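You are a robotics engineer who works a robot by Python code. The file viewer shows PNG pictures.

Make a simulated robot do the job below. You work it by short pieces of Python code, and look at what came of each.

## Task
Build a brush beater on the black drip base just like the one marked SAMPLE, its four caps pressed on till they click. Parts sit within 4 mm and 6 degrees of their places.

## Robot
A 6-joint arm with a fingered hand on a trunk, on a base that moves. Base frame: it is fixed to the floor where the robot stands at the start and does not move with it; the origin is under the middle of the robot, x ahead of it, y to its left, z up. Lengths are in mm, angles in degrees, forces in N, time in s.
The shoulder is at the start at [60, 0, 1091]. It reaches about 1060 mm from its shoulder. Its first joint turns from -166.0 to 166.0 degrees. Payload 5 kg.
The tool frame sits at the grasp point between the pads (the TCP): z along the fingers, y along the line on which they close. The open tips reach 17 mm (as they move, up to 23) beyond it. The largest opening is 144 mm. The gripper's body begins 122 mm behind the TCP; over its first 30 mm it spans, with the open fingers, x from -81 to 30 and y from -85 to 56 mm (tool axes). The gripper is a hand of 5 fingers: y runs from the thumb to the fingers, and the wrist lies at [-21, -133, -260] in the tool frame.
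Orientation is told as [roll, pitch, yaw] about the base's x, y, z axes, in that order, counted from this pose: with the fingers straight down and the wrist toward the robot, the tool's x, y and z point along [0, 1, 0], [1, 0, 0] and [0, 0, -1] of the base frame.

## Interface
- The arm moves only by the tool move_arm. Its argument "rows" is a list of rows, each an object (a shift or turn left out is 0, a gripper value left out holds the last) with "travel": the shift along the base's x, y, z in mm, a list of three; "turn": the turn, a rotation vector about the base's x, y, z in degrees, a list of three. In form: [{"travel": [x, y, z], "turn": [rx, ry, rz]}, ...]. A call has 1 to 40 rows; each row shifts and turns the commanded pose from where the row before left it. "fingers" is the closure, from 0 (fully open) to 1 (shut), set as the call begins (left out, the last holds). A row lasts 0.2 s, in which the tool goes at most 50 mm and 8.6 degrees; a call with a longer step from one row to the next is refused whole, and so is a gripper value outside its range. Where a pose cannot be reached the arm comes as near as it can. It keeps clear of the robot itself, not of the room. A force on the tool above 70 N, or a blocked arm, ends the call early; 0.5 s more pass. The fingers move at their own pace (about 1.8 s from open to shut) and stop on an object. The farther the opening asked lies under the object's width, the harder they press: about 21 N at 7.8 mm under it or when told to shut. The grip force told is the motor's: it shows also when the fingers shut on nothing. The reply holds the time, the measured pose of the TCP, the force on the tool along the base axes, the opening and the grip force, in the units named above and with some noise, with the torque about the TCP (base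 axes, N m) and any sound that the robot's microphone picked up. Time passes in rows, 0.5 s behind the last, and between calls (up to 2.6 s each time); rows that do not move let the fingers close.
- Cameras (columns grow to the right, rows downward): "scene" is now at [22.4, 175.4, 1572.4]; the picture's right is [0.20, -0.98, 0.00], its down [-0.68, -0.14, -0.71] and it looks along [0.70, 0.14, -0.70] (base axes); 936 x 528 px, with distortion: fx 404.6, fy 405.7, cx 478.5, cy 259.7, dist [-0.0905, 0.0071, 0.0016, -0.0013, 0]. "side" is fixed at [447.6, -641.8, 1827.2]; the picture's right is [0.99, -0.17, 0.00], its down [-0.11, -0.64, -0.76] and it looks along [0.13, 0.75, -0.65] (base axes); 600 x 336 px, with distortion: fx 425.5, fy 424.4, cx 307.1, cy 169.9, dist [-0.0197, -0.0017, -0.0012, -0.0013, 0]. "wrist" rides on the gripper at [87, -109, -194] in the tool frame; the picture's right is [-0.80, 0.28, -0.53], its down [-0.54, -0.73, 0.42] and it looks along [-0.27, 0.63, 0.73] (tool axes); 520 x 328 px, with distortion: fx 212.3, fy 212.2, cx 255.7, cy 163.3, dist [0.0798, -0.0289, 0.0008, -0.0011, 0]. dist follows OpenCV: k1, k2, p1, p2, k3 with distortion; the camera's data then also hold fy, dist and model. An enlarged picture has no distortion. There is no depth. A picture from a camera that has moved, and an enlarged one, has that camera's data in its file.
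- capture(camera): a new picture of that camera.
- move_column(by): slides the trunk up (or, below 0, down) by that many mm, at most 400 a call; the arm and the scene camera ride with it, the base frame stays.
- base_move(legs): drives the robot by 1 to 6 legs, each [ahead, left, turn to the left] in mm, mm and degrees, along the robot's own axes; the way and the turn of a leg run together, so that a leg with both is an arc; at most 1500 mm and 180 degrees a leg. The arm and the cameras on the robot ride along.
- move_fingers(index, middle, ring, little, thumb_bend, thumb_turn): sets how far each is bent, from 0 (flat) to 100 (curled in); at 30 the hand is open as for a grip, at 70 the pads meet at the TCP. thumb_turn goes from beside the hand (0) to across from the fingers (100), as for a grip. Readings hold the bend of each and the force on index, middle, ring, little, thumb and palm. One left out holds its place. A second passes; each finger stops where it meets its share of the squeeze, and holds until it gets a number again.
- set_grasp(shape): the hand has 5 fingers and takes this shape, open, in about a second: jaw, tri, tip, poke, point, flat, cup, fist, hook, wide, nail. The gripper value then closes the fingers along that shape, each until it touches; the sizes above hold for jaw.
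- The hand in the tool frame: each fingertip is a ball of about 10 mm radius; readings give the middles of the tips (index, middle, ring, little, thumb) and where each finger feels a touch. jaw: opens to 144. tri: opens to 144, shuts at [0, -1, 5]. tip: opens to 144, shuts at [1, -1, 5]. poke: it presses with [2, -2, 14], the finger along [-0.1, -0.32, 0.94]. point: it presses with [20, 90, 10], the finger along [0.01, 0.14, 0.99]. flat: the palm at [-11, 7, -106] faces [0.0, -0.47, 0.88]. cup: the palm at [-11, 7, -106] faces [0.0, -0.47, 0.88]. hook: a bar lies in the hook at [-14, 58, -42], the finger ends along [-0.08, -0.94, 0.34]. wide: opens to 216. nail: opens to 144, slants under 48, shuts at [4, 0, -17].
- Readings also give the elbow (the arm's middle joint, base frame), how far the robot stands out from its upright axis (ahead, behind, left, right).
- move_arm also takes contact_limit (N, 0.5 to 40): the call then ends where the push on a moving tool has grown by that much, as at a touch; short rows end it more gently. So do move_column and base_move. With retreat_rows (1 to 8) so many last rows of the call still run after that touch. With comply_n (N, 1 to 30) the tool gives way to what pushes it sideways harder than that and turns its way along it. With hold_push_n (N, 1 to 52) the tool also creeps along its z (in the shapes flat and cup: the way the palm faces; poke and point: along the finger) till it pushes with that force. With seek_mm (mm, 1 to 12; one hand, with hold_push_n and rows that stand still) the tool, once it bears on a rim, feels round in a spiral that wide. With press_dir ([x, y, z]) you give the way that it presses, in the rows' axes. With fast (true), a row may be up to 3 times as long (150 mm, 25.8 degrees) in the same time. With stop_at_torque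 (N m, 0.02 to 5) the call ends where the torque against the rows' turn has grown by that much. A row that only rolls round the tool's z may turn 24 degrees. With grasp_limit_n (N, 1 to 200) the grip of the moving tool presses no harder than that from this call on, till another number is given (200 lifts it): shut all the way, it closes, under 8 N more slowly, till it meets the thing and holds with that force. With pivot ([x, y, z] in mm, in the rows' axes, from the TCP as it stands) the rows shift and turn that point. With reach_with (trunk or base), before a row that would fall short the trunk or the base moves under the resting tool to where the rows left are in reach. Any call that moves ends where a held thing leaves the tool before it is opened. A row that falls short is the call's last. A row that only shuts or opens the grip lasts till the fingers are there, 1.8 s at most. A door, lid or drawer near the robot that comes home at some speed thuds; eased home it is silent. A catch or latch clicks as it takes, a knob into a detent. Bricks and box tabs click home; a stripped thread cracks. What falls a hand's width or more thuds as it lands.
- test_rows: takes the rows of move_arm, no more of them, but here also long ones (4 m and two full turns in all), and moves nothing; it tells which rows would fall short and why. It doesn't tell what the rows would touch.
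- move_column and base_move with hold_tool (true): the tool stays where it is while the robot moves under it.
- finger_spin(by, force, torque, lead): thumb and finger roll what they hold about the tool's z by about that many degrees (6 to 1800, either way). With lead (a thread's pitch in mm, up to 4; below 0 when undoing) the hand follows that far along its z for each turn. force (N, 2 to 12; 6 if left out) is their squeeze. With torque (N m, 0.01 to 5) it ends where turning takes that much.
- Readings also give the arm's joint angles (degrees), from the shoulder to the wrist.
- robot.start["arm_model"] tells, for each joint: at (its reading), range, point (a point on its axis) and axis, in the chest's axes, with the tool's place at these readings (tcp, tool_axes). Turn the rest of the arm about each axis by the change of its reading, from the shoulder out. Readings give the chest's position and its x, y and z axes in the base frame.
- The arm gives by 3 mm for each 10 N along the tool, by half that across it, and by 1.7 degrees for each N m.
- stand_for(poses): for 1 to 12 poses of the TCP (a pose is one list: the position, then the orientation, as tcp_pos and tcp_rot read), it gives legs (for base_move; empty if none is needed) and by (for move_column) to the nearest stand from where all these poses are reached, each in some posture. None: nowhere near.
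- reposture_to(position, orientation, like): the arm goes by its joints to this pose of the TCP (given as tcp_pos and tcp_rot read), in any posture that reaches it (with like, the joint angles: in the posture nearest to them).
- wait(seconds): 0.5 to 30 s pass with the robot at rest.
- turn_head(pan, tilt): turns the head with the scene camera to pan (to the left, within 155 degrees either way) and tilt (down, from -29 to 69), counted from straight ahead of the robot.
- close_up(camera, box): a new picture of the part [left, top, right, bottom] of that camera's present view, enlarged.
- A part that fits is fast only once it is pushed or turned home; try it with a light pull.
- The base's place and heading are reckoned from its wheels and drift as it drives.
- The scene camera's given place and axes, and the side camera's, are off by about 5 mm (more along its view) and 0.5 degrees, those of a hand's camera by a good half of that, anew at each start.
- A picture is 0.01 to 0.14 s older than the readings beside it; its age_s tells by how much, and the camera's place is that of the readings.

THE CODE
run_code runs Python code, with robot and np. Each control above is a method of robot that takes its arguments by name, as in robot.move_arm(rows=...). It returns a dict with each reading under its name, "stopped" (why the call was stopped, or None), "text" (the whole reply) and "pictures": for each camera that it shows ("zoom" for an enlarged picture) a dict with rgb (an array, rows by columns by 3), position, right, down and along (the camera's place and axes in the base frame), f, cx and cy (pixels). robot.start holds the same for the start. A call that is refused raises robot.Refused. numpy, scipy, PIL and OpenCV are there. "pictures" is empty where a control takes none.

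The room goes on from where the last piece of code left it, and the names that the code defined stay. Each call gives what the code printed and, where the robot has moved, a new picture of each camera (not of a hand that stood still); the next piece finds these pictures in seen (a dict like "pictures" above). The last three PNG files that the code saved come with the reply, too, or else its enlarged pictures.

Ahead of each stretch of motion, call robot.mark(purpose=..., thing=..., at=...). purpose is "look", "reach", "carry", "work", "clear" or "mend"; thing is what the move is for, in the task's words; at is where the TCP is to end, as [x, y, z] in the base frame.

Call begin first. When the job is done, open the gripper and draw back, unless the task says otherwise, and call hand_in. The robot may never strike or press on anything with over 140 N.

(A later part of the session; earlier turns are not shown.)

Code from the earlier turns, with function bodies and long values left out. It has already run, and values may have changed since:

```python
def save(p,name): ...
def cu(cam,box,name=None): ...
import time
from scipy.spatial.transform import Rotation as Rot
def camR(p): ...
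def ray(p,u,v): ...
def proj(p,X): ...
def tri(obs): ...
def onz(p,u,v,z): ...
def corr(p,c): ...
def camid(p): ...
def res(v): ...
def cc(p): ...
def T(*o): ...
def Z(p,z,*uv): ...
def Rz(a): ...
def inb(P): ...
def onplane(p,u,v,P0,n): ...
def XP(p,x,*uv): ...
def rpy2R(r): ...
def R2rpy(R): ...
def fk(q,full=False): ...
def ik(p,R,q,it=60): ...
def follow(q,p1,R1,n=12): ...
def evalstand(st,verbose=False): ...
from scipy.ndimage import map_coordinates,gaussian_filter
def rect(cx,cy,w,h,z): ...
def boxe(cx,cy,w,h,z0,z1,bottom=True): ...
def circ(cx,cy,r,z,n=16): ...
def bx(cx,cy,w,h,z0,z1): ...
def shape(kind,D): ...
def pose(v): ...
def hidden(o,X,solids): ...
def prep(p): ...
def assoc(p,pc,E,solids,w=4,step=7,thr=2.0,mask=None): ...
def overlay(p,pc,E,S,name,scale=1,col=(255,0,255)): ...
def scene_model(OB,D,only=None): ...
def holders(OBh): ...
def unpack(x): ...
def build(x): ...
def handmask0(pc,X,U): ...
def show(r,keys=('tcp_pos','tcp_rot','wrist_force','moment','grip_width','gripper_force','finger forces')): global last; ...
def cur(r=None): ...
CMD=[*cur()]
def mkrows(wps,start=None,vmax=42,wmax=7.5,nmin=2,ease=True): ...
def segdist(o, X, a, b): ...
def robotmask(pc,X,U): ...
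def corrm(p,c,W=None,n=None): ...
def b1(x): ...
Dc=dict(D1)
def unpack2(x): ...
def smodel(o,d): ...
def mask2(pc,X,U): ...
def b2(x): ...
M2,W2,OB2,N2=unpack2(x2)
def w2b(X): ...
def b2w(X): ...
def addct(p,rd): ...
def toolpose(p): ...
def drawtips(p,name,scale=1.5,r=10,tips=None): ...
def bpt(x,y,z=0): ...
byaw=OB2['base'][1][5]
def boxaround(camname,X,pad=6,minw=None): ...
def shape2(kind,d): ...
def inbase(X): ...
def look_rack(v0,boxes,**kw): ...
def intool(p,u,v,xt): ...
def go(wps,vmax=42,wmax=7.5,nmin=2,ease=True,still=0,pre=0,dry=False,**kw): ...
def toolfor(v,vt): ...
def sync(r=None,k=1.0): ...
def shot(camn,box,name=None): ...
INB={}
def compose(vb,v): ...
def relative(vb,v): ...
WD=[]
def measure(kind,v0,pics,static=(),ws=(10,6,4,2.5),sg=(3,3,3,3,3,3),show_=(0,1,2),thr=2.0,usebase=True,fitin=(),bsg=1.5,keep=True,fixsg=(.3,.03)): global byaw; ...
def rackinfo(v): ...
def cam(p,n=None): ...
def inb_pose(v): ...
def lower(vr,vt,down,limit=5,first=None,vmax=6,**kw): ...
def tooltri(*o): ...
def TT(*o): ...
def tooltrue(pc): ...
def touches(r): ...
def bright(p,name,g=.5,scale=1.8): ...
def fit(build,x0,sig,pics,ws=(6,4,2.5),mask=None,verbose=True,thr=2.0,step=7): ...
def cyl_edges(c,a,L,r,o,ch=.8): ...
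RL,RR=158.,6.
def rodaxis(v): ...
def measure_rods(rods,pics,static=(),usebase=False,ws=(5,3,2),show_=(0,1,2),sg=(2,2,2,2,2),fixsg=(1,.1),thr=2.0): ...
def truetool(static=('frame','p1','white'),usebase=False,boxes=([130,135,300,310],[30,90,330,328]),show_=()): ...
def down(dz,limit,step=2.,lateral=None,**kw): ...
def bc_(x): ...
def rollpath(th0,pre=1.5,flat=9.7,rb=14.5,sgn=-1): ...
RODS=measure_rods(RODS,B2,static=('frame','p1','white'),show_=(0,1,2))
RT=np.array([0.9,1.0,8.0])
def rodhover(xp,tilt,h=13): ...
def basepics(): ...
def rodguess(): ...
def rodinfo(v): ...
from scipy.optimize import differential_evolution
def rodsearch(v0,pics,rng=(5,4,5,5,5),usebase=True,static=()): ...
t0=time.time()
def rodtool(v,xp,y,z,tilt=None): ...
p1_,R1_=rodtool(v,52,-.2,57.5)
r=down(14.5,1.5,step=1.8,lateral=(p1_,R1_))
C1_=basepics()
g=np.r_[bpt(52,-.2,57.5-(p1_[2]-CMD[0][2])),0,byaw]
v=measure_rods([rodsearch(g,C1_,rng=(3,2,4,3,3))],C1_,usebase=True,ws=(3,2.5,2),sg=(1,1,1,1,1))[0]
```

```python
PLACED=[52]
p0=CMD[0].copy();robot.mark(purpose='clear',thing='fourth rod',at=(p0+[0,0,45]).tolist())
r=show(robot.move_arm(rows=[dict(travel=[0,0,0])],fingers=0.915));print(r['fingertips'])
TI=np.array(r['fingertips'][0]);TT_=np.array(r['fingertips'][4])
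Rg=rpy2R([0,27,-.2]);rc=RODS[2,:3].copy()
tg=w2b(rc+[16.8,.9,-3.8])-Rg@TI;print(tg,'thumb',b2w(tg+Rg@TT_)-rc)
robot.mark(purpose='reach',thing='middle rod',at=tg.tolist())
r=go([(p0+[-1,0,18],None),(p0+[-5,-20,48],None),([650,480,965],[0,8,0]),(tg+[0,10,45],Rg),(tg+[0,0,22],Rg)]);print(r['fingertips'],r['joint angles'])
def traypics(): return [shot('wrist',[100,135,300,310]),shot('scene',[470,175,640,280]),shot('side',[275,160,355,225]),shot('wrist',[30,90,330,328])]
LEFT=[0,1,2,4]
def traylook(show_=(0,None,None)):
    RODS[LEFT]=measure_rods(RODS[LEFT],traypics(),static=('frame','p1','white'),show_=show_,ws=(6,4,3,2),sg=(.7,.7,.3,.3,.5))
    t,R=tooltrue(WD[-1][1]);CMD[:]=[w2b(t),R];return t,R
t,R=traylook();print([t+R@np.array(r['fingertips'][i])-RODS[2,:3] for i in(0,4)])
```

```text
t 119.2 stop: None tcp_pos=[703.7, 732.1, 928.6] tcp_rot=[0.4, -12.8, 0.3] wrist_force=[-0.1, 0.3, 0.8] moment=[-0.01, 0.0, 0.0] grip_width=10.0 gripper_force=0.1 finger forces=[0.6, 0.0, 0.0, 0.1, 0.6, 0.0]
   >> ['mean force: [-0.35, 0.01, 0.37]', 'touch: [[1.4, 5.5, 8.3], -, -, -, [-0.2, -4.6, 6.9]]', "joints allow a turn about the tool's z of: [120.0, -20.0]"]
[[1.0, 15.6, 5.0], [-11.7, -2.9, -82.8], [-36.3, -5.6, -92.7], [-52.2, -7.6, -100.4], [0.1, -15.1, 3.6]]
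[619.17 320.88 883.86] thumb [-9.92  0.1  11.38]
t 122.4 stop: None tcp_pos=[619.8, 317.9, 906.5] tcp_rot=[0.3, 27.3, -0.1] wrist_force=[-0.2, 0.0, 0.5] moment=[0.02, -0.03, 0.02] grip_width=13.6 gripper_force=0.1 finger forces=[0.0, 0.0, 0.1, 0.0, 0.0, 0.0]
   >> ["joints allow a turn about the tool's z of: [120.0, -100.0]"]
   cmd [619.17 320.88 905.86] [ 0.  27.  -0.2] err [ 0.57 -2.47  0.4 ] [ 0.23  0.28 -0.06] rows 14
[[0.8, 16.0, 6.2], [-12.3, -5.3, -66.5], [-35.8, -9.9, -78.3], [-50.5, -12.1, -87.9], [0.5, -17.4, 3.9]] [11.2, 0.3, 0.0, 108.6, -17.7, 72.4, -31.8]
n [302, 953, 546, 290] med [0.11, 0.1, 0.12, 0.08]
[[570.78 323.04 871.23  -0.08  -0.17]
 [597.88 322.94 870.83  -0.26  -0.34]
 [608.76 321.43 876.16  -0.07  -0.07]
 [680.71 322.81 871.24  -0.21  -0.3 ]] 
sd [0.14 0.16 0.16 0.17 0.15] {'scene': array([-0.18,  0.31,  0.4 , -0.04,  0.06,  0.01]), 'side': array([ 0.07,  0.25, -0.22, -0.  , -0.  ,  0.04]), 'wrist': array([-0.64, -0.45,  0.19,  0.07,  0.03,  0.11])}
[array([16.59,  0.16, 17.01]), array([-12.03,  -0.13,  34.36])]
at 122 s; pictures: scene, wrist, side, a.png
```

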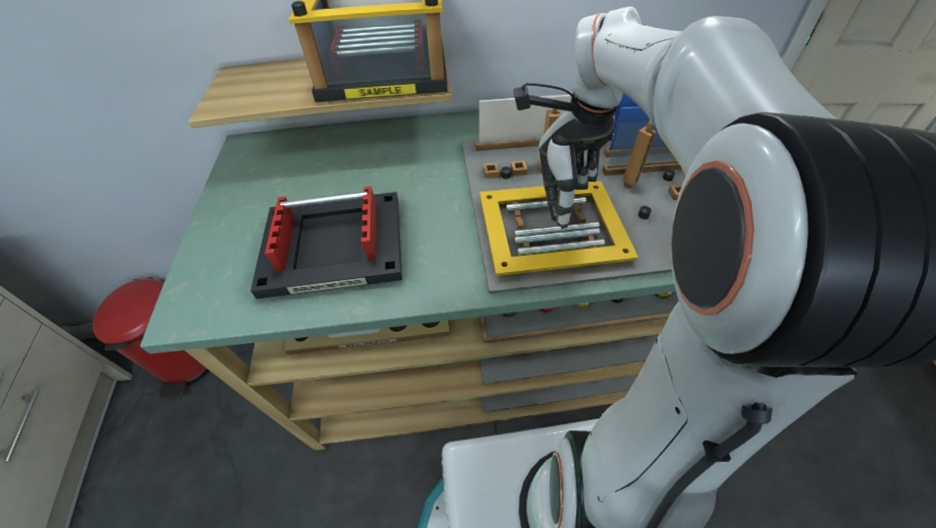

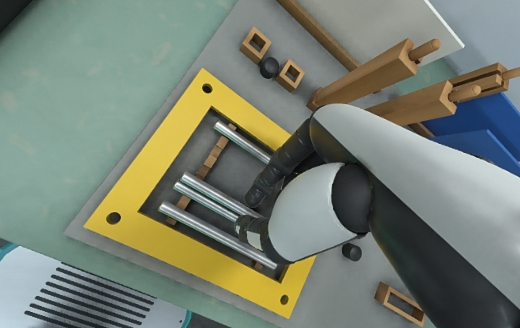

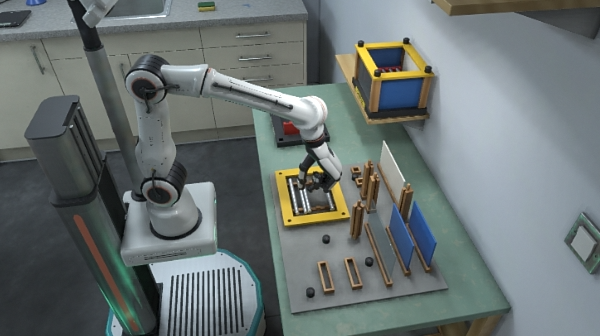

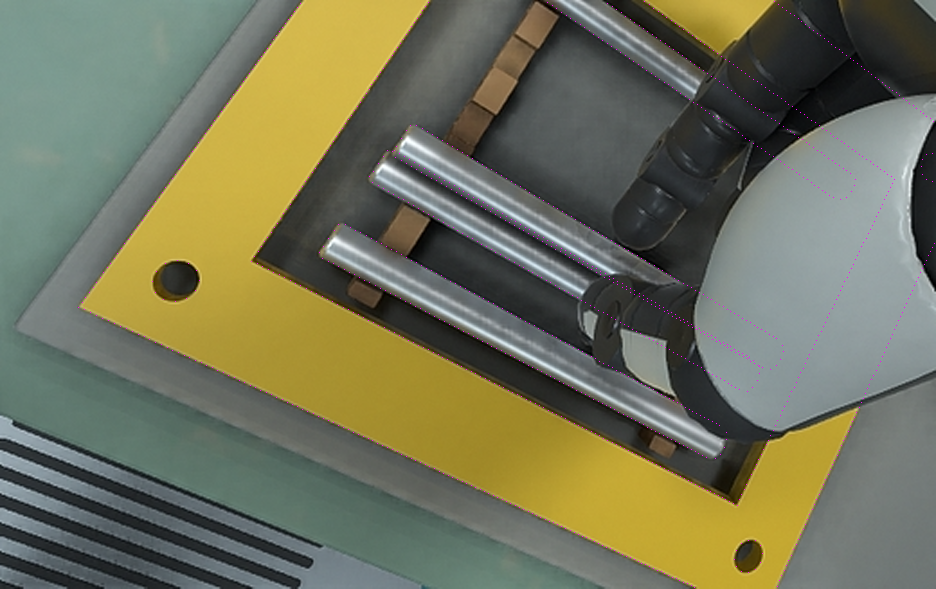

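```python
def tipsrel(c):
    measure_rods([],[shot('wrist',[30,90,330,328])],static=('frame','p1','white'),show_=());t,R=tooltrue(WD[-1][1])
    o=[t+R@np.array(last['fingertips'][i])-c for i in(0,4)];print('tips rel',o);return o
r=down(8,2,step=2,lateral=(CMD[0]+[0,0,-13.7],CMD[1]));tipsrel(RODS[2,:3])
r=show(robot.move_arm(rows=[dict(travel=[0,0,0])],fingers=1.0,grasp_limit_n=8));print(r['fingertips'])
robot.mark(purpose='carry',thing='middle rod',at=(CMD[0]+[0,0,20]).tolist())
def lift(steps=(0,2,4,6,6),dx=0):
    r=show(robot.move_arm(rows=[dict(travel=[dx*z,0,z]) for z in steps]));print(r['fingertips'])
    if r['stopped']: sync(r)
    else: CMD[0]=CMD[0]+np.array([dx,0,1])*sum(steps)
    return r
r=lift(dx=.2)
fa=shot('side',[280,160,355,225],'a.png');fb=shot('wrist',[130,135,300,310],'b.png')
```

```text
t 124.8 stop: None tcp_pos=[618.0, 320.1, 883.8] tcp_rot=[0.3, 27.2, -0.1] wrist_force=[-0.2, -0.6, 2.5] moment=[-0.03, 0.01, 0.0] grip_width=11.4 gripper_force=0.1 finger forces=[0.1, 0.1, 0.1, 0.0, 1.5, 0.0]
   >> ['touch: [-, -, -, -, [-0.2, -12.7, 13.2]]', "joints allow a turn about the tool's z of: [130.0, -100.0]"]
   now [619.07 320.28 884.4 ] err [-0.76  0.26 -0.14]
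n [199] med [0.04]
[] 
sd  {'wrist': array([-0.17, -1.02, -1.43, -0.01,  0.  ,  0.05])}
tips rel [array([16.08,  1.27, -5.78]), array([-14.06,   0.61,  11.51])]
t 125.7 stop: None tcp_pos=[619.2, 321.0, 883.9] tcp_rot=[0.2, 27.2, -0.1] wrist_force=[0.7, -0.5, 1.4] moment=[0.0, 0.04, -0.03] grip_width=7.1 gripper_force=8.1 finger forces=[5.4, 0.0, 0.1, 0.1, 6.0, 0.0]
   >> ['mean force: [0.37, -0.12, 1.45]', 'touch: [[1.7, 4.7, 7.2], -, -, -, [-0.2, -8.3, 7.8]]', "joints allow a turn about the tool's z of: [130.0, -100.0]"]
[[1.8, 11.5, 4.9], [-11.9, -4.1, -70.9], [-36.2, -10.3, -80.4], [-51.1, -11.6, -91.1], [0.0, -14.7, 3.9]]
t 127.2 stop: None tcp_pos=[623.6, 321.7, 900.5] tcp_rot=[0.2, 27.1, -0.1] wrist_force=[-0.2, -0.1, 0.1] moment=[0.01, 0.05, -0.05] grip_width=8.4 gripper_force=8.1 finger forces=[6.8, 0.0, 0.1, 0.0, 6.7, 0.0]
   >> ['touch: [[0.3, 4.9, 6.8], -, -, -, [0.1, -6.9, 5.6]]', "joints allow a turn about the tool's z of: [120.0, -100.0]"]
[[3.1, 10.5, 4.7], [-12.3, -3.8, -83.4], [-36.4, -6.3, -92.0], [-52.2, -8.2, -100.3], [0.0, -14.7, 3.9]]
at 127 s; pictures: scene, wrist, side, a.png, b.png
```

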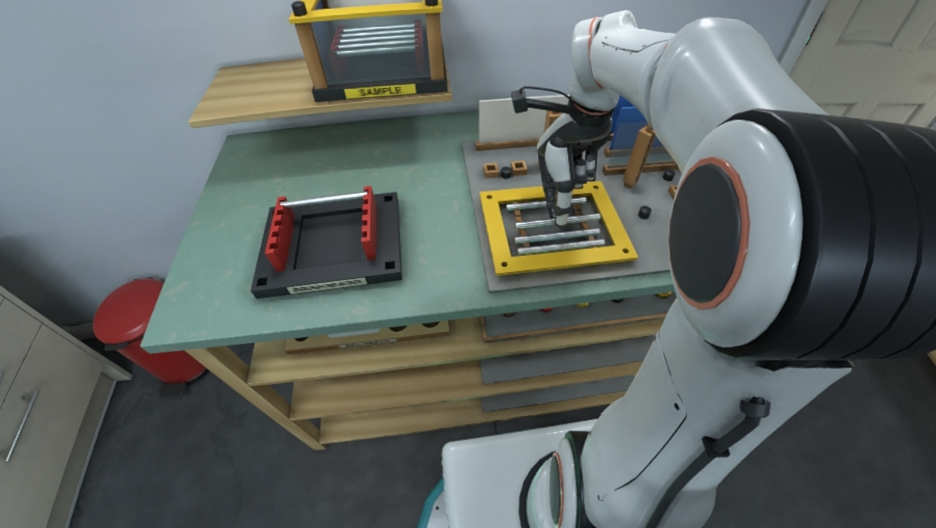

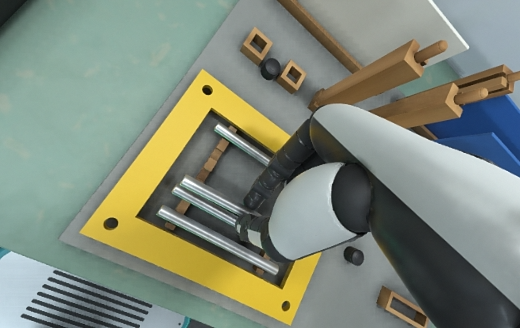

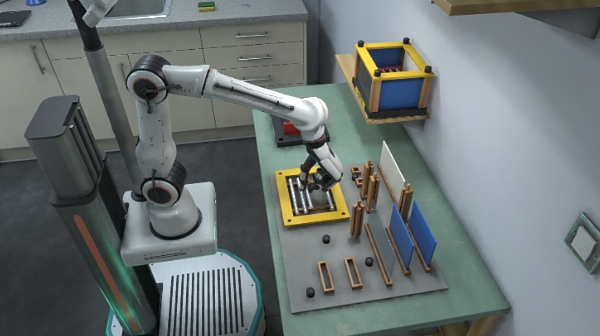

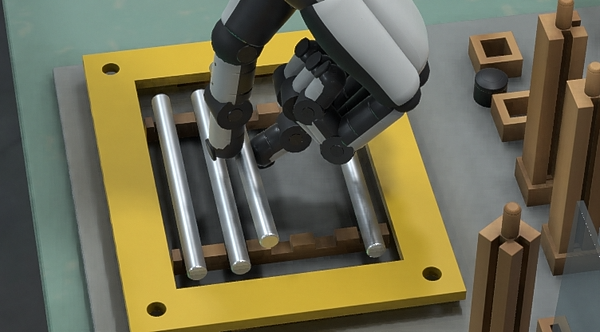

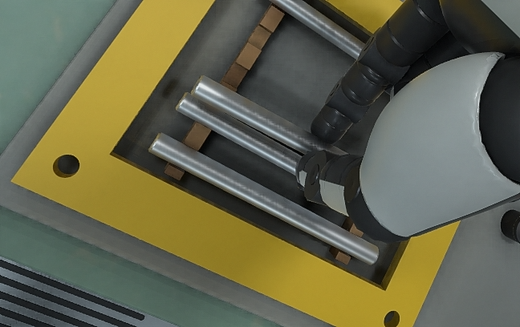

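```python
LEFT=[0,1,4]
def carry_rod(xp,name,tilt=-24):
    global RT
    tc=touches(last);RT=np.array([0.6,(tc[0][1]+tc[4][1])/2,(tc[0][2]+tc[4][2])/2+1.2])
    tg,Rg=rodhover(xp,tilt,12);p0=CMD[0].copy();t0=R2rpy(CMD[1])[1]
    robot.mark(purpose='carry',thing=name,at=tg.tolist())
    wp=[(p0+[6,8,32],[0,t0*.9,0]),([(p0[0]+tg[0])/2+20,500,978],[0,(t0+tilt)/2,.5]),(tg+[0,-25,26],Rg),(tg,Rg)]
    r=go(wp,vmax=36,still=1);print(r['fingertips'],r['joint angles'])
    P=basepics();v=measure_rods([rodsearch(rodguess(),P)],P,usebase=True,ws=(3,2.5,2),sg=(1,1,1,1,1))[0];rodinfo(v);return v
v=carry_rod(26,'middle rod')
```

```text
t 131.4 stop: None tcp_pos=[678.6, 734.0, 942.9] tcp_rot=[-0.4, -24.4, 0.9] wrist_force=[0.1, -0.1, -0.5] moment=[-0.03, -0.04, -0.02] grip_width=6.0 gripper_force=8.0 finger forces=[6.5, 0.0, 0.1, 0.0, 6.4, 0.0]
   >> ['touch: [[1.3, 4.6, 7.8], -, -, -, [0.3, -6.4, 5.9]]', "joints allow a turn about the tool's z of: [170.0, -30.0]"]
   cmd [679.45 731.82 944.22] [  0.   -24.     1.02] err [-0.48  2.12 -1.01] [-0.33 -0.31 -0.3 ] rows 16
[[1.6, 11.9, 5.8], [-12.1, -4.0, -84.1], [-35.6, -6.7, -92.8], [-52.2, -8.2, -100.3], [-0.6, -14.9, 3.4]] [-50.8, 1.2, 0.0, 118.3, -91.5, 50.9, 90.3]
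search [678.66 733.16 935.07  -1.31   1.19] -91.2 97
n [347, 303, 17, 356] med [0.49, 0.14, 0.13, 0.21]
[[678.31 732.16 935.3   -1.19   1.36]] 
sd [0.46 0.2  0.44 0.37 0.45] {'scene': array([-0.06,  0.06, -0.01,  0.01,  0.01,  0.01]), 'side': array([-0.08,  0.54, -0.1 , -0.  ,  0.02, -0.02]), 'wrist': array([ 1.32, -1.05, -0.13, -0.06, -0.01, -0.06])}
centre [27.81 -0.8  60.13] left end [27.34 78.18 58.49] right end [ 28.27 -79.79  61.77]
at 131 s; pictures: scene, wrist, side, a.png, b.png, c.png
```

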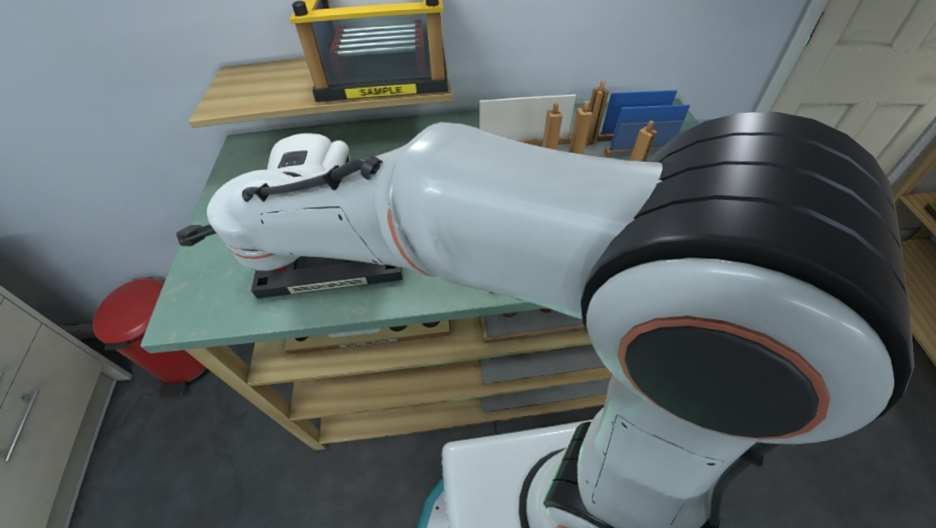

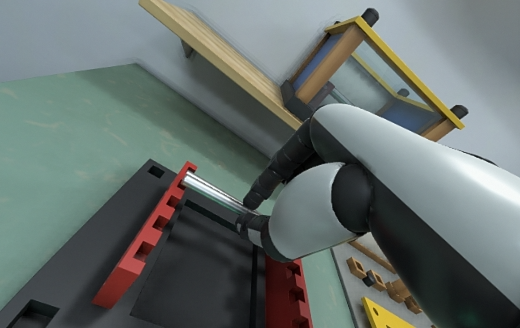

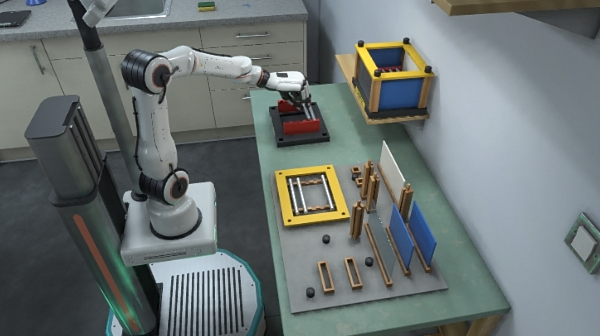

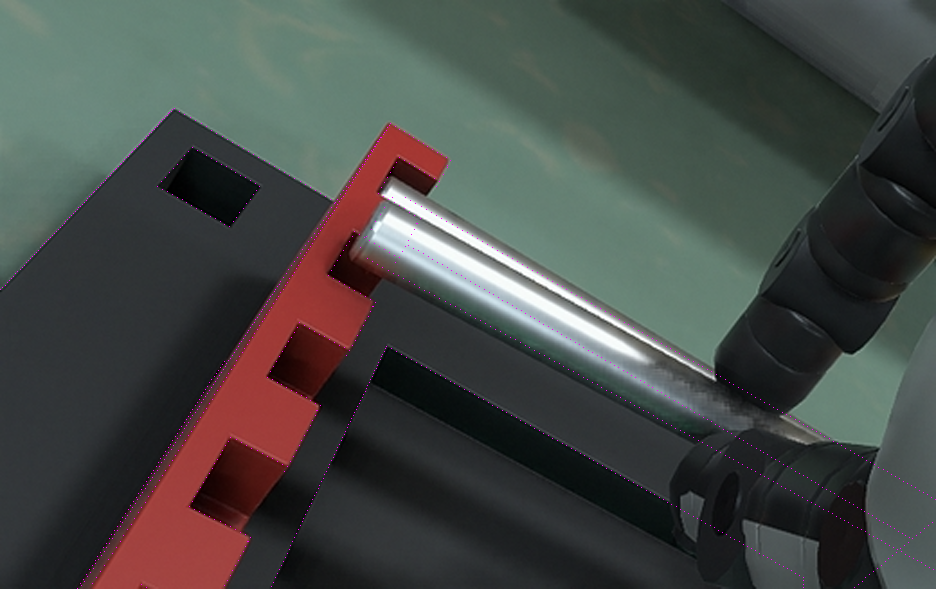

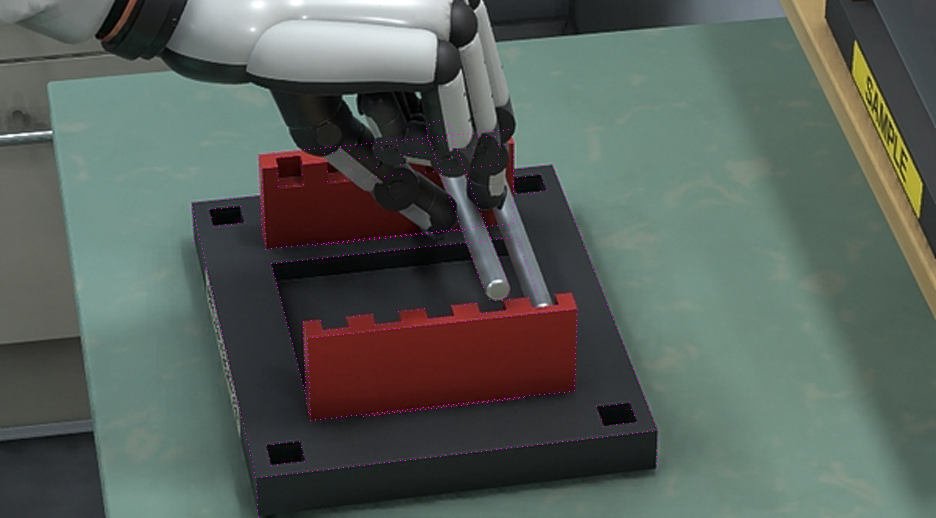

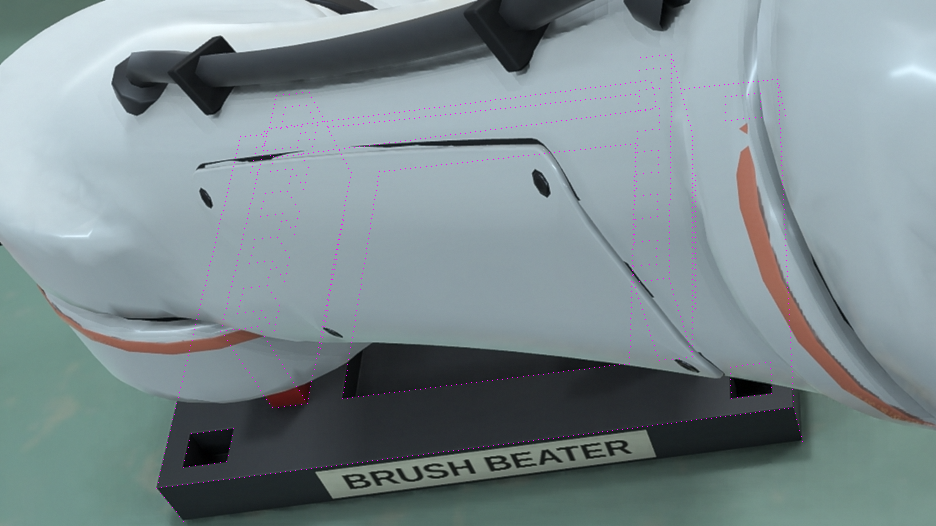

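```python
def set_rod(v,xp,name,zend=48.0):
    p1_,R1_=rodtool(v,xp-.2,-.2,57.5)
    robot.mark(purpose='carry',thing=name,at=(p1_-[0,0,57.5-zend]).tolist())
    r=down(57.5-zend,1.5,step=1.9,lateral=(p1_,R1_));print(r['fingertips'],'sank',p1_[2]-CMD[0][2])
    a=shot('wrist',[140,140,260,240],'a.png');b=shot('side',[275,85,335,135],'b.png');return r
r=set_rod(v,26,'middle rod')
```

```text
t 132.9 stop: None tcp_pos=[678.7, 732.8, 931.4] tcp_rot=[1.0, -24.0, 0.0] wrist_force=[-0.5, -0.2, 0.3] moment=[-0.01, 0.04, 0.02] grip_width=5.9 gripper_force=7.9 finger forces=[6.4, 0.1, 0.0, 0.1, 6.5, 0.1]
   >> ['touch: [[0.7, 5.4, 6.3], -, -, -, [-0.3, -5.7, 7.6]]', "joints allow a turn about the tool's z of: [170.0, -40.0]"]
   now [677.29 732.88 931.81] err [ 1.17 -0.1  -0.72]
[[1.6, 11.9, 5.8], [-12.1, -4.0, -84.1], [-35.6, -6.7, -92.8], [-52.2, -8.2, -100.3], [-0.1, -13.8, 4.0]] sank 9.5
at 133 s; pictures: scene, wrist, side, a.png, b.png
```

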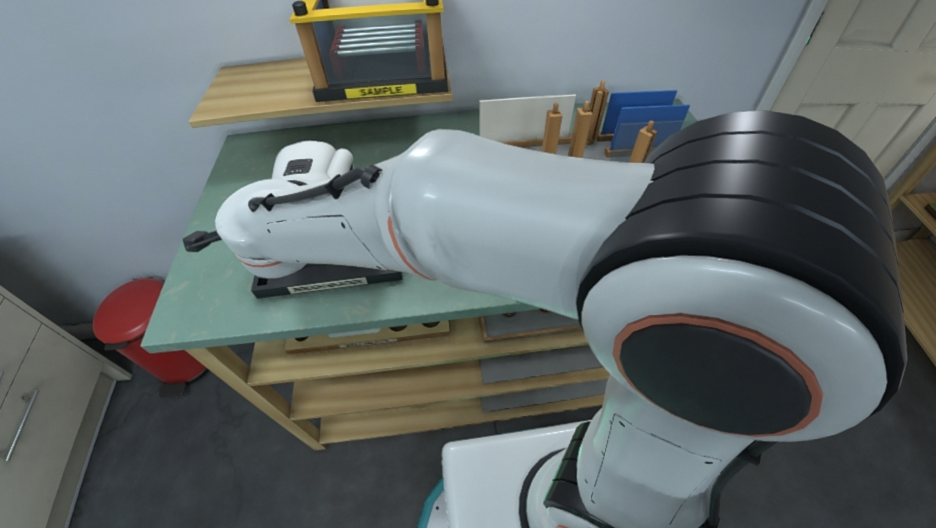

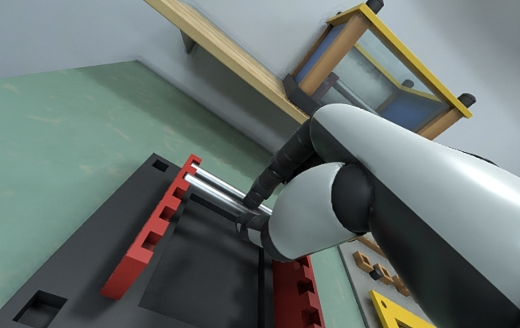

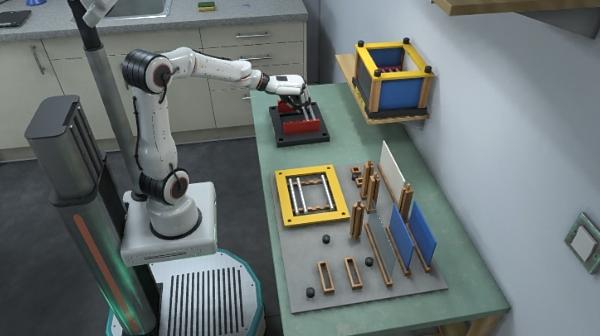

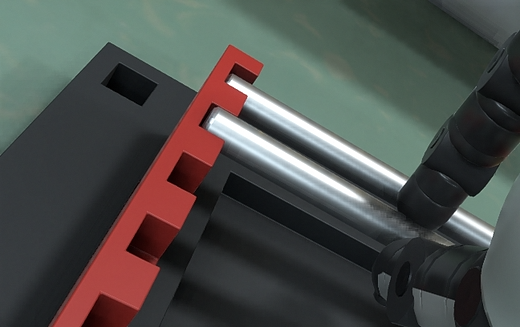

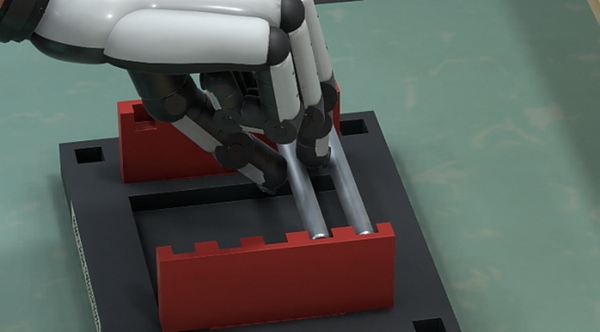

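```python
def release_rod(name):
    robot.mark(purpose='clear',thing=name,at=(CMD[0]+[-12,0,45]).tolist())
    r=show(robot.move_arm(rows=[dict(travel=[0,0,0])],fingers=0.915));print(r['fingertips'])
    p0=CMD[0].copy();return [(p0+[-5,0,16],None),(p0+[-14,-15,48],None)]
TI=np.array([0.8,16.0,6.0]);TT_=np.array([0.3,-17.4,3.9])
wp=release_rod('middle rod');PLACED.append(26)
Rg=rpy2R([0,15,-.3]);rc=RODS[1,:3].copy()
tg=w2b(rc+[-11.8,-.3,10])-Rg@TT_;print(tg,'index',b2w(tg+Rg@TI)-rc)
robot.mark(purpose='reach',thing='second rod',at=tg.tolist())
r=go(wp+[([645,490,975],[0,-3,0]),(tg+[0,10,45],Rg),(tg+[0,0,20],Rg)]);print(r['fingertips'],r['joint angles'])
t,R=traylook();print([t+R@np.array(r['fingertips'][i])-RODS[1,:3] for i in(0,4)])
b=shot('scene',[245,175,405,300],'b.png')
```

```text
t 134.2 stop: None tcp_pos=[678.1, 733.8, 931.4] tcp_rot=[1.0, -24.0, 0.0] wrist_force=[-0.9, 0.2, 0.3] moment=[0.02, 0.01, 0.0] grip_width=10.7 gripper_force=0.0 finger forces=[0.1, 0.0, 0.0, 0.0, 0.1, 0.0]
   >> ['mean force: [0.03, -0.06, 0.0]', "joints allow a turn about the tool's z of: [170.0, -40.0]"]
[[0.6, 16.1, 5.8], [-11.9, -6.6, -74.9], [-35.8, -8.1, -86.4], [-51.8, -10.8, -92.6], [0.0, -16.6, 4.1]]
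[608.98 321.77 880.19] index [19.92  0.03 -0.67]
t 137.5 stop: None tcp_pos=[609.6, 320.5, 901.0] tcp_rot=[0.0, 15.0, -0.3] wrist_force=[-0.2, 0.6, -0.1] moment=[0.01, -0.02, -0.02] grip_width=10.7 gripper_force=0.0 finger forces=[0.1, 0.0, 0.0, 0.0, 0.0, 0.1]
   >> ["joints allow a turn about the tool's z of: [150.0, -110.0]"]
   cmd [608.98 321.77 900.19] [-0.  15.  -0.3] err [ 0.01 -1.71  1.12] [-0.01  0.02 -0.  ] rows 14
[[0.6, 16.1, 5.8], [-11.2, -5.9, -67.4], [-35.5, -10.0, -78.8], [-51.0, -12.4, -88.0], [0.0, -16.6, 4.1]] [12.9, -10.6, 0.0, 121.5, -8.6, 55.7, -30.4]
n [255, 868, 483, 276] med [0.09, 0.08, 0.1, 0.08]
[[570.75 323.01 871.27  -0.08  -0.18]
 [597.21 323.12 871.21  -0.15   0.02]
 [680.72 322.76 871.28  -0.22  -0.29]] 
sd [0.17 0.21 0.2  0.21 0.18] {'scene': array([-0.28,  0.12,  0.28, -0.04,  0.05,  0.02]), 'side': array([ 0.15,  0.36, -0.18, -0.01,  0.  ,  0.04]), 'wrist': array([ 0.07,  0.06, -1.12,  0.04, -0.07,  0.03])}
[array([20.55, -0.77, 19.46]), array([-10.6 ,  -1.22,  29.55])]
at 138 s; pictures: scene, wrist, side, a.png, b.png
```

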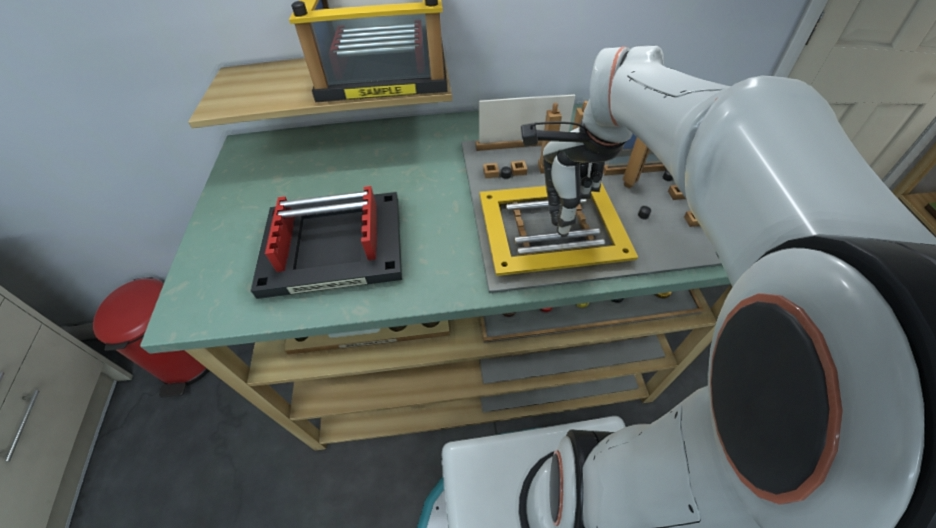

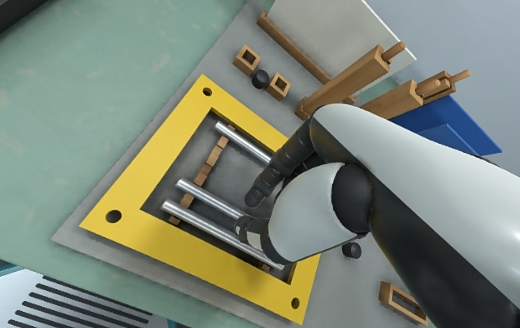

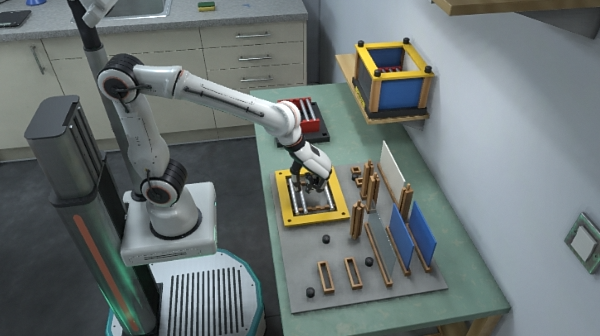

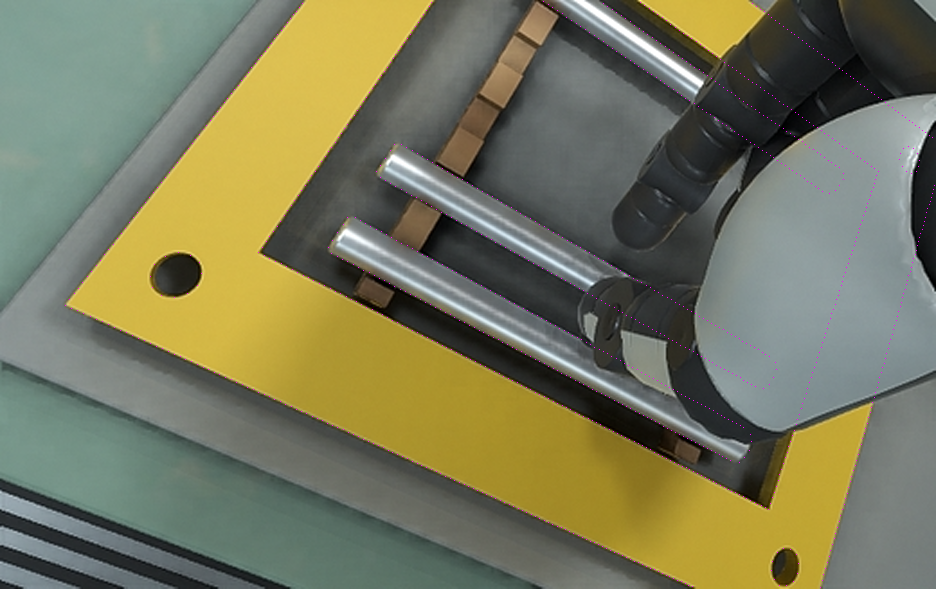

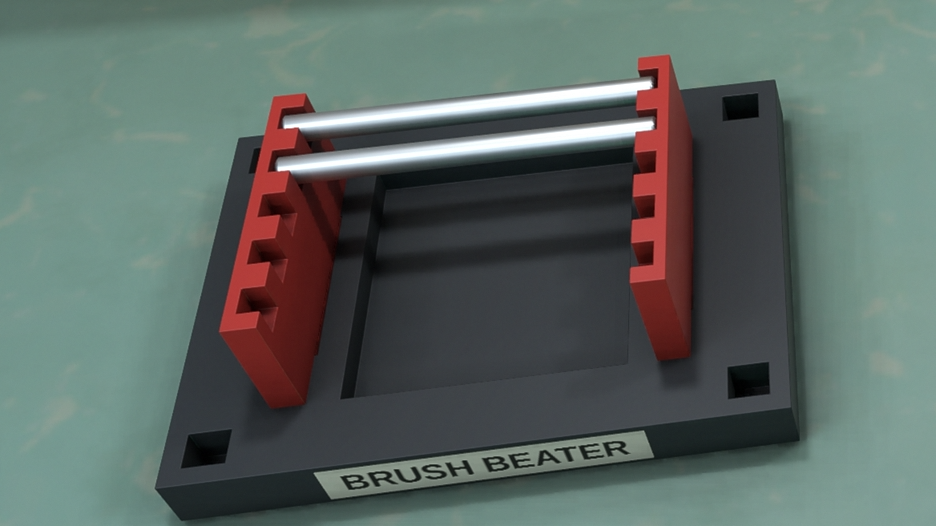

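```python
Rg=rpy2R([0,17.5,-.1]);rc=RODS[1,:3].copy();TT_=np.array([0.0,-16.6,4.1])
tg=w2b(rc+[-10.9,-.3,10.0])-Rg@TT_
r=down(6,2.5,step=1.2,lateral=(tg+[0,0,6],Rg));o=tipsrel(rc)
r=show(robot.move_arm(rows=[dict(travel=[0,0,0])],fingers=1.0,grasp_limit_n=8));print(r['fingertips'])
robot.mark(purpose='carry',thing='second rod',at=(CMD[0]+[0,0,20]).tolist())
r=lift()
fa=shot('side',[280,160,355,225],'a.png');fb=shot('wrist',[130,135,300,310],'b.png')
```

```text
t 139.9 stop: stopped in row 7: the force on the tool changed by as much as was asked; the commanded pose now lies on the row's line, as far along as the tool got tcp_pos=[609.9, 321.8, 881.2] tcp_rot=[-0.4, 17.4, -0.4] wrist_force=[0.3, 0.5, -0.2] moment=[-0.02, -0.01, 0.0] grip_width=14.0 gripper_force=0.1 finger forces=[0.0, 0.1, 0.0, 0.1, 0.7, 0.0]
   >> ['touch: [-, -, -, -, [0.8, -10.8, 9.9]]', "joints allow a turn about the tool's z of: [150.0, -110.0]", "stopped in row 7: the force on the tool changed by as much as was asked; the commanded pose now lies on the row's line, as far along as the tool got"]
   now [608.46 322.31 880.69] err [1.5  0.06 0.  ]
n [192] med [0.07]
[] 
sd  {'wrist': array([-1.32, -1.41,  0.42,  0.03, -0.09,  0.04])}
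tips rel [array([19.09,  0.8 ,  0.4 ]), array([-11.39,   0.72,  11.46])]
t 141.8 stop: None tcp_pos=[610.1, 322.1, 881.5] tcp_rot=[-0.4, 17.4, -0.4] wrist_force=[0.5, -0.8, 3.2] moment=[-0.01, 0.03, 0.0] grip_width=3.4 gripper_force=8.4 finger forces=[7.7, 0.0, 0.0, 0.1, 8.0, 0.1]
   >> ['mean force: [0.23, -0.18, 1.25]', 'touch: [[2.6, 2.5, 8.0], -, -, -, [-0.7, -7.4, 8.1]]', "joints allow a turn about the tool's z of: [150.0, -110.0]"]
[[1.9, 9.4, 5.7], [-12.8, -3.6, -82.7], [-35.3, -7.9, -91.8], [-51.6, -7.3, -100.2], [0.0, -16.5, 4.1]]
t 143.3 stop: stopped in row 5: the held thing left the tool; the commanded pose is now the measured one tcp_pos=[607.3, 322.3, 891.8] tcp_rot=[-0.4, 17.4, -0.4] wrist_force=[0.4, -0.3, 0.9] moment=[0.05, 0.02, 0.01] grip_width=0.0 gripper_force=3.4 finger forces=[0.1, 0.1, 0.1, 0.1, 0.0, 0.1]
   >> ["joints allow a turn about the tool's z of: [150.0, -110.0]", 'stopped in row 5: the held thing left the tool; the commanded pose is now the measured one']
[[1.7, 7.7, 5.8], [-12.6, -6.5, -67.1], [-36.0, -9.7, -78.9], [-50.5, -11.7, -87.3], [-0.1, -10.7, 3.5]]
at 143 s; pictures: scene, wrist, side, a.png, b.png
```

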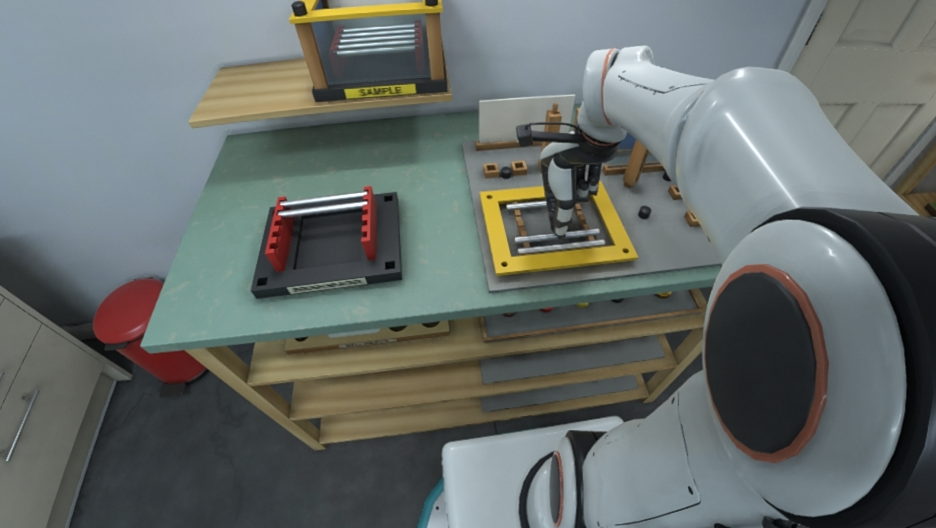

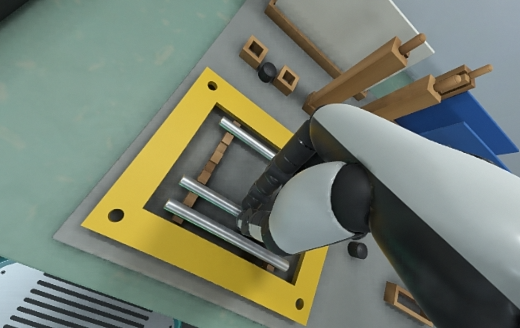

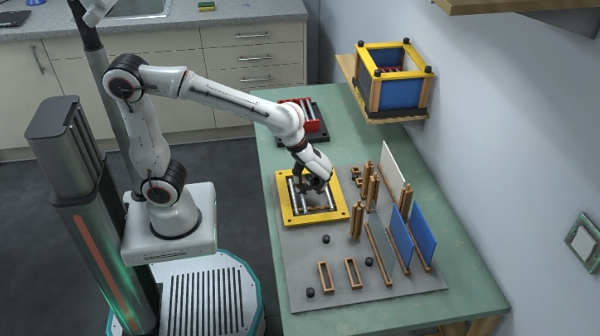

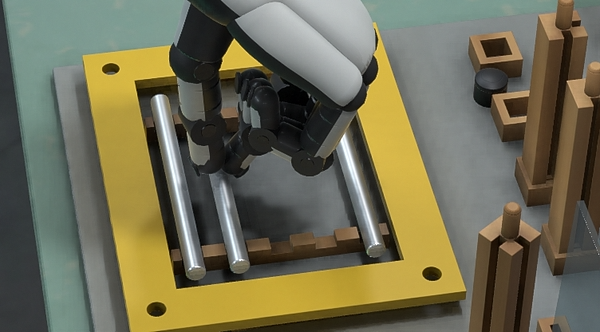

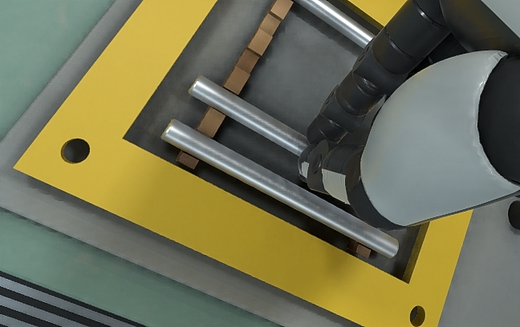

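```python
Rg=rpy2R([0,13,-.1]);NT=np.array([3.2,-15.7,-17.7]);NI=np.array([4.9,13.8,-15.8])
robot.mark(purpose='mend',thing='second rod',at=(CMD[0]+[0,0,24]).tolist())
r=go([(CMD[0]+[0,0,24],Rg)],fingers=0.8,vmax=15)
r=show(robot.set_grasp(shape='nail'))
r=show(robot.move_arm(rows=[dict(travel=[0,0,0])],fingers=1-9/144));print(r['fingertips'])
NI=np.array(r['fingertips'][0]);NT=np.array(r['fingertips'][4])
def nailtarget(rc,Rg,thumb=(-12.8,11.7)):
    # the nails' contact lies near x=0 in the tool frame
    return w2b(rc+[thumb[0],0,thumb[1]])-Rg@np.r_[1.0,NT[1:]]
tg=nailtarget(rc,Rg)
robot.mark(purpose='reach',thing='second rod',at=tg.tolist())
r=go([(tg+[0,0,16],Rg)],vmax=15)
t,R=traylook();print([t+R@np.array(r['fingertips'][i])-RODS[1,:3] for i in(0,4)])
```

```text
t 144.2 stop: None tcp_pos=[608.0, 323.6, 914.9] tcp_rot=[-0.1, 13.2, -0.4] wrist_force=[0.6, 0.0, -0.5] moment=[-0.01, -0.01, 0.02] grip_width=27.4 gripper_force=0.0 finger forces=[0.0, 0.1, 0.0, 0.0, 0.0, 0.1]
   >> ["joints allow a turn about the tool's z of: [150.0, -100.0]"]
   cmd [607.81 322.33 916.46] [ 0.  13.  -0.1] err [ 0.41  0.37 -1.49] [-0.09  0.23 -0.22] rows 2
t 145.1 stop: None tcp_pos=[608.2, 323.4, 915.4] tcp_rot=[-0.2, 12.7, -0.4] wrist_force=[-0.5, 0.1, 0.6] moment=[0.01, -0.01, 0.05] grip_width=143.1 gripper_force=0.0 finger forces=[0.0, 0.0, 0.1, 0.1, 0.0, 0.0]
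t 148.2 stop: None tcp_pos=[608.2, 323.4, 915.4] tcp_rot=[-0.2, 12.7, -0.4] wrist_force=[-0.1, -0.1, 0.6] moment=[-0.02, -0.02, 0.04] grip_width=9.7 gripper_force=0.0 finger forces=[0.1, 0.0, 0.1, 0.1, 0.0, 0.0]
   >> ['mean force: [0.08, -0.02, 0.09]', "joints allow a turn about the tool's z of: [150.0, -100.0]"]
[[3.4, 14.8, -15.2], [-11.7, -5.0, -67.2], [-35.7, -9.5, -77.6], [-51.4, -11.9, -86.7], [3.1, -16.4, -18.6]]
t 149.8 stop: None tcp_pos=[601.8, 321.5, 877.1] tcp_rot=[-0.2, 12.7, -0.4] wrist_force=[-0.1, -1.0, 0.5] moment=[0.01, 0.02, 0.05] grip_width=10.1 gripper_force=0.1 finger forces=[0.1, 0.0, 0.1, 0.0, 0.0, 0.0]
   >> ["joints allow a turn about the tool's z of: [230.0, -110.0]"]
   cmd [601.29 321.62 877.19] [ 0.  13.  -0.1] err [ 0.11 -1.09 -0.08] [-0.18 -0.18 -0.24] rows 5
n [231, 761, 462, 259] med [0.08, 0.08, 0.11, 0.08]
[[570.04 322.96 871.26  -0.11  -0.19]
 [597.11 323.86 871.27  -0.11  -0.19]
 [680.7  322.77 871.29  -0.22  -0.3 ]] 
sd [0.2  0.21 0.22 0.22 0.2 ] {'scene': array([-0.31,  0.08,  0.18, -0.04,  0.05,  0.02]), 'side': array([ 0.19,  0.41, -0.21, -0.01,  0.  ,  0.04]), 'wrist': array([-0.29,  1.72, -0.05, -0.01, -0.08,  0.06])}
[array([17.12,  3.07, 18.05]), array([-12.92,   2.65,  27.57])]
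at 150 s; pictures: scene, wrist, side, a.png
```

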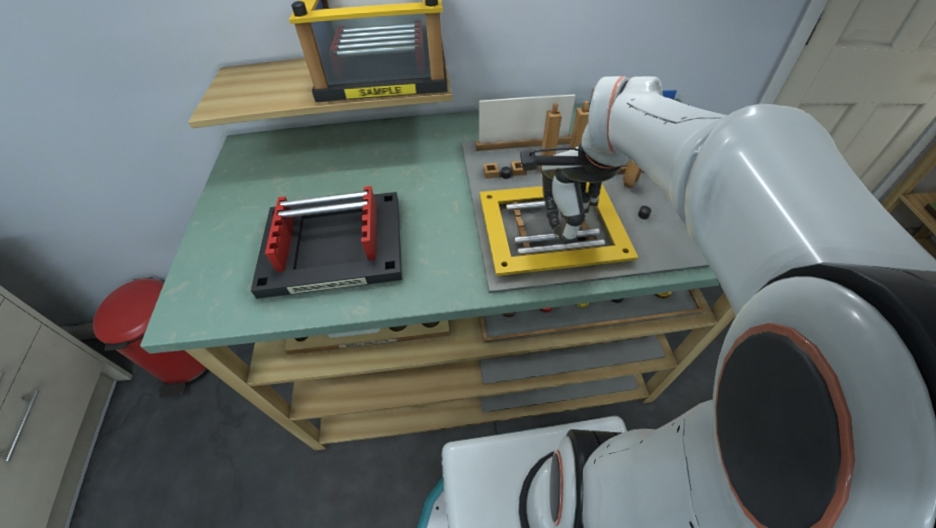

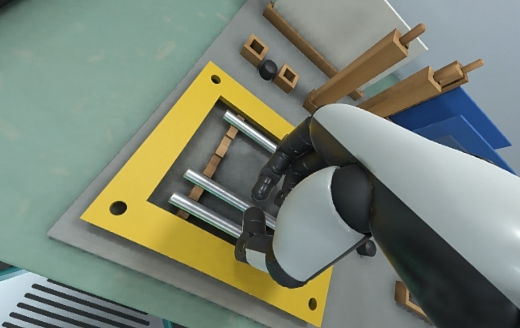

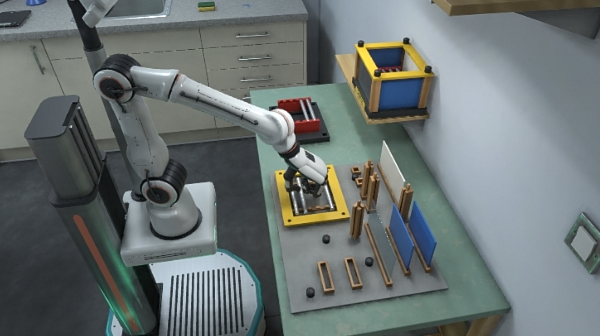

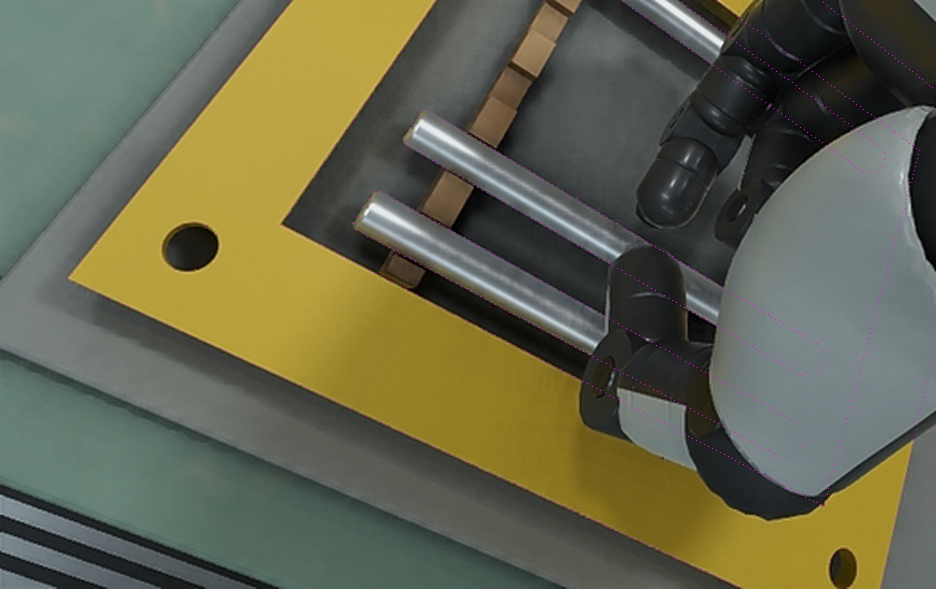

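```python
rc=RODS[1,:3].copy()
r=down(7,2,step=1.4,lateral=(CMD[0]+[0,-.5,-9.6],CMD[1]));o=tipsrel(rc)
r=show(robot.move_arm(rows=[dict(travel=[0,0,0])]*2,fingers=1.0,grasp_limit_n=7));print(r['fingertips']);o=tipsrel(rc)
t,R=tooltrue(WD[-1][1]);print('touch rel',[t+R@touches(r)[i]-rc for i in(0,4)])
fa=shot('side',[280,170,335,204]);fb=shot('wrist',[215,150,305,260]);bright(fa,'a.png',.5,1.56);bright(fb,'b.png',.45)
```

```text
t 151.9 stop: stopped in row 7: the force on the tool changed by as much as was asked; the commanded pose now lies on the row's line, as far along as the tool got tcp_pos=[601.1, 320.5, 862.7] tcp_rot=[-0.2, 12.8, -0.4] wrist_force=[0.2, -0.2, 2.4] moment=[0.01, 0.03, -0.01] grip_width=10.2 gripper_force=0.2 finger forces=[0.0, 0.0, 0.0, 0.0, 2.5, 0.1]
   >> ['touch: [-, -, -, -, [1.8, -22.4, -10.5]]', "joints allow a turn about the tool's z of: [230.0, -110.0]", "stopped in row 7: the force on the tool changed by as much as was asked; the commanded pose now lies on the row's line, as far along as the tool got"]
   now [601.12 322.3  862.93] err [-0.04 -1.85  0.  ]
n [178] med [0.04]
[] 
sd  {'wrist': array([ 0.32,  0.29, -1.15, -0.01,  0.01,  0.1 ])}
tips rel [array([17.51,  2.53,  2.9 ]), array([-12.53,   2.1 ,  12.44])]
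t 153.2 stop: None tcp_pos=[600.6, 320.1, 862.9] tcp_rot=[-0.2, 12.7, -0.4] wrist_force=[0.5, 0.3, 0.4] moment=[0.02, 0.01, 0.01] grip_width=5.8 gripper_force=7.0 finger forces=[5.3, 0.0, 0.1, 0.0, 5.3, 0.0]
   >> ['mean force: [0.14, 0.16, 0.87]', 'touch: [[0.4, 5.3, -10.2], -, -, -, [-1.2, -6.7, -9.1]]', "joints allow a turn about the tool's z of: [230.0, -110.0]"]
[[5.4, 13.3, -15.7], [-11.8, -6.0, -78.0], [-35.4, -9.4, -87.5], [-50.7, -9.7, -95.9], [3.0, -14.4, -18.1]]
n [179] med [0.04]
[] 
sd  {'wrist': array([-2.21,  0.45, -0.41,  0.04,  0.03,  0.04])}
tips rel [array([15.21,  3.87,  3.21]), array([-11.28,   1.64,  11.7 ])]
touch rel [array([ 6.16, -1.1 , -0.36]), array([-5.79, -2.63,  1.24])]
at 153 s; pictures: scene, wrist, side, a.png, b.png
```

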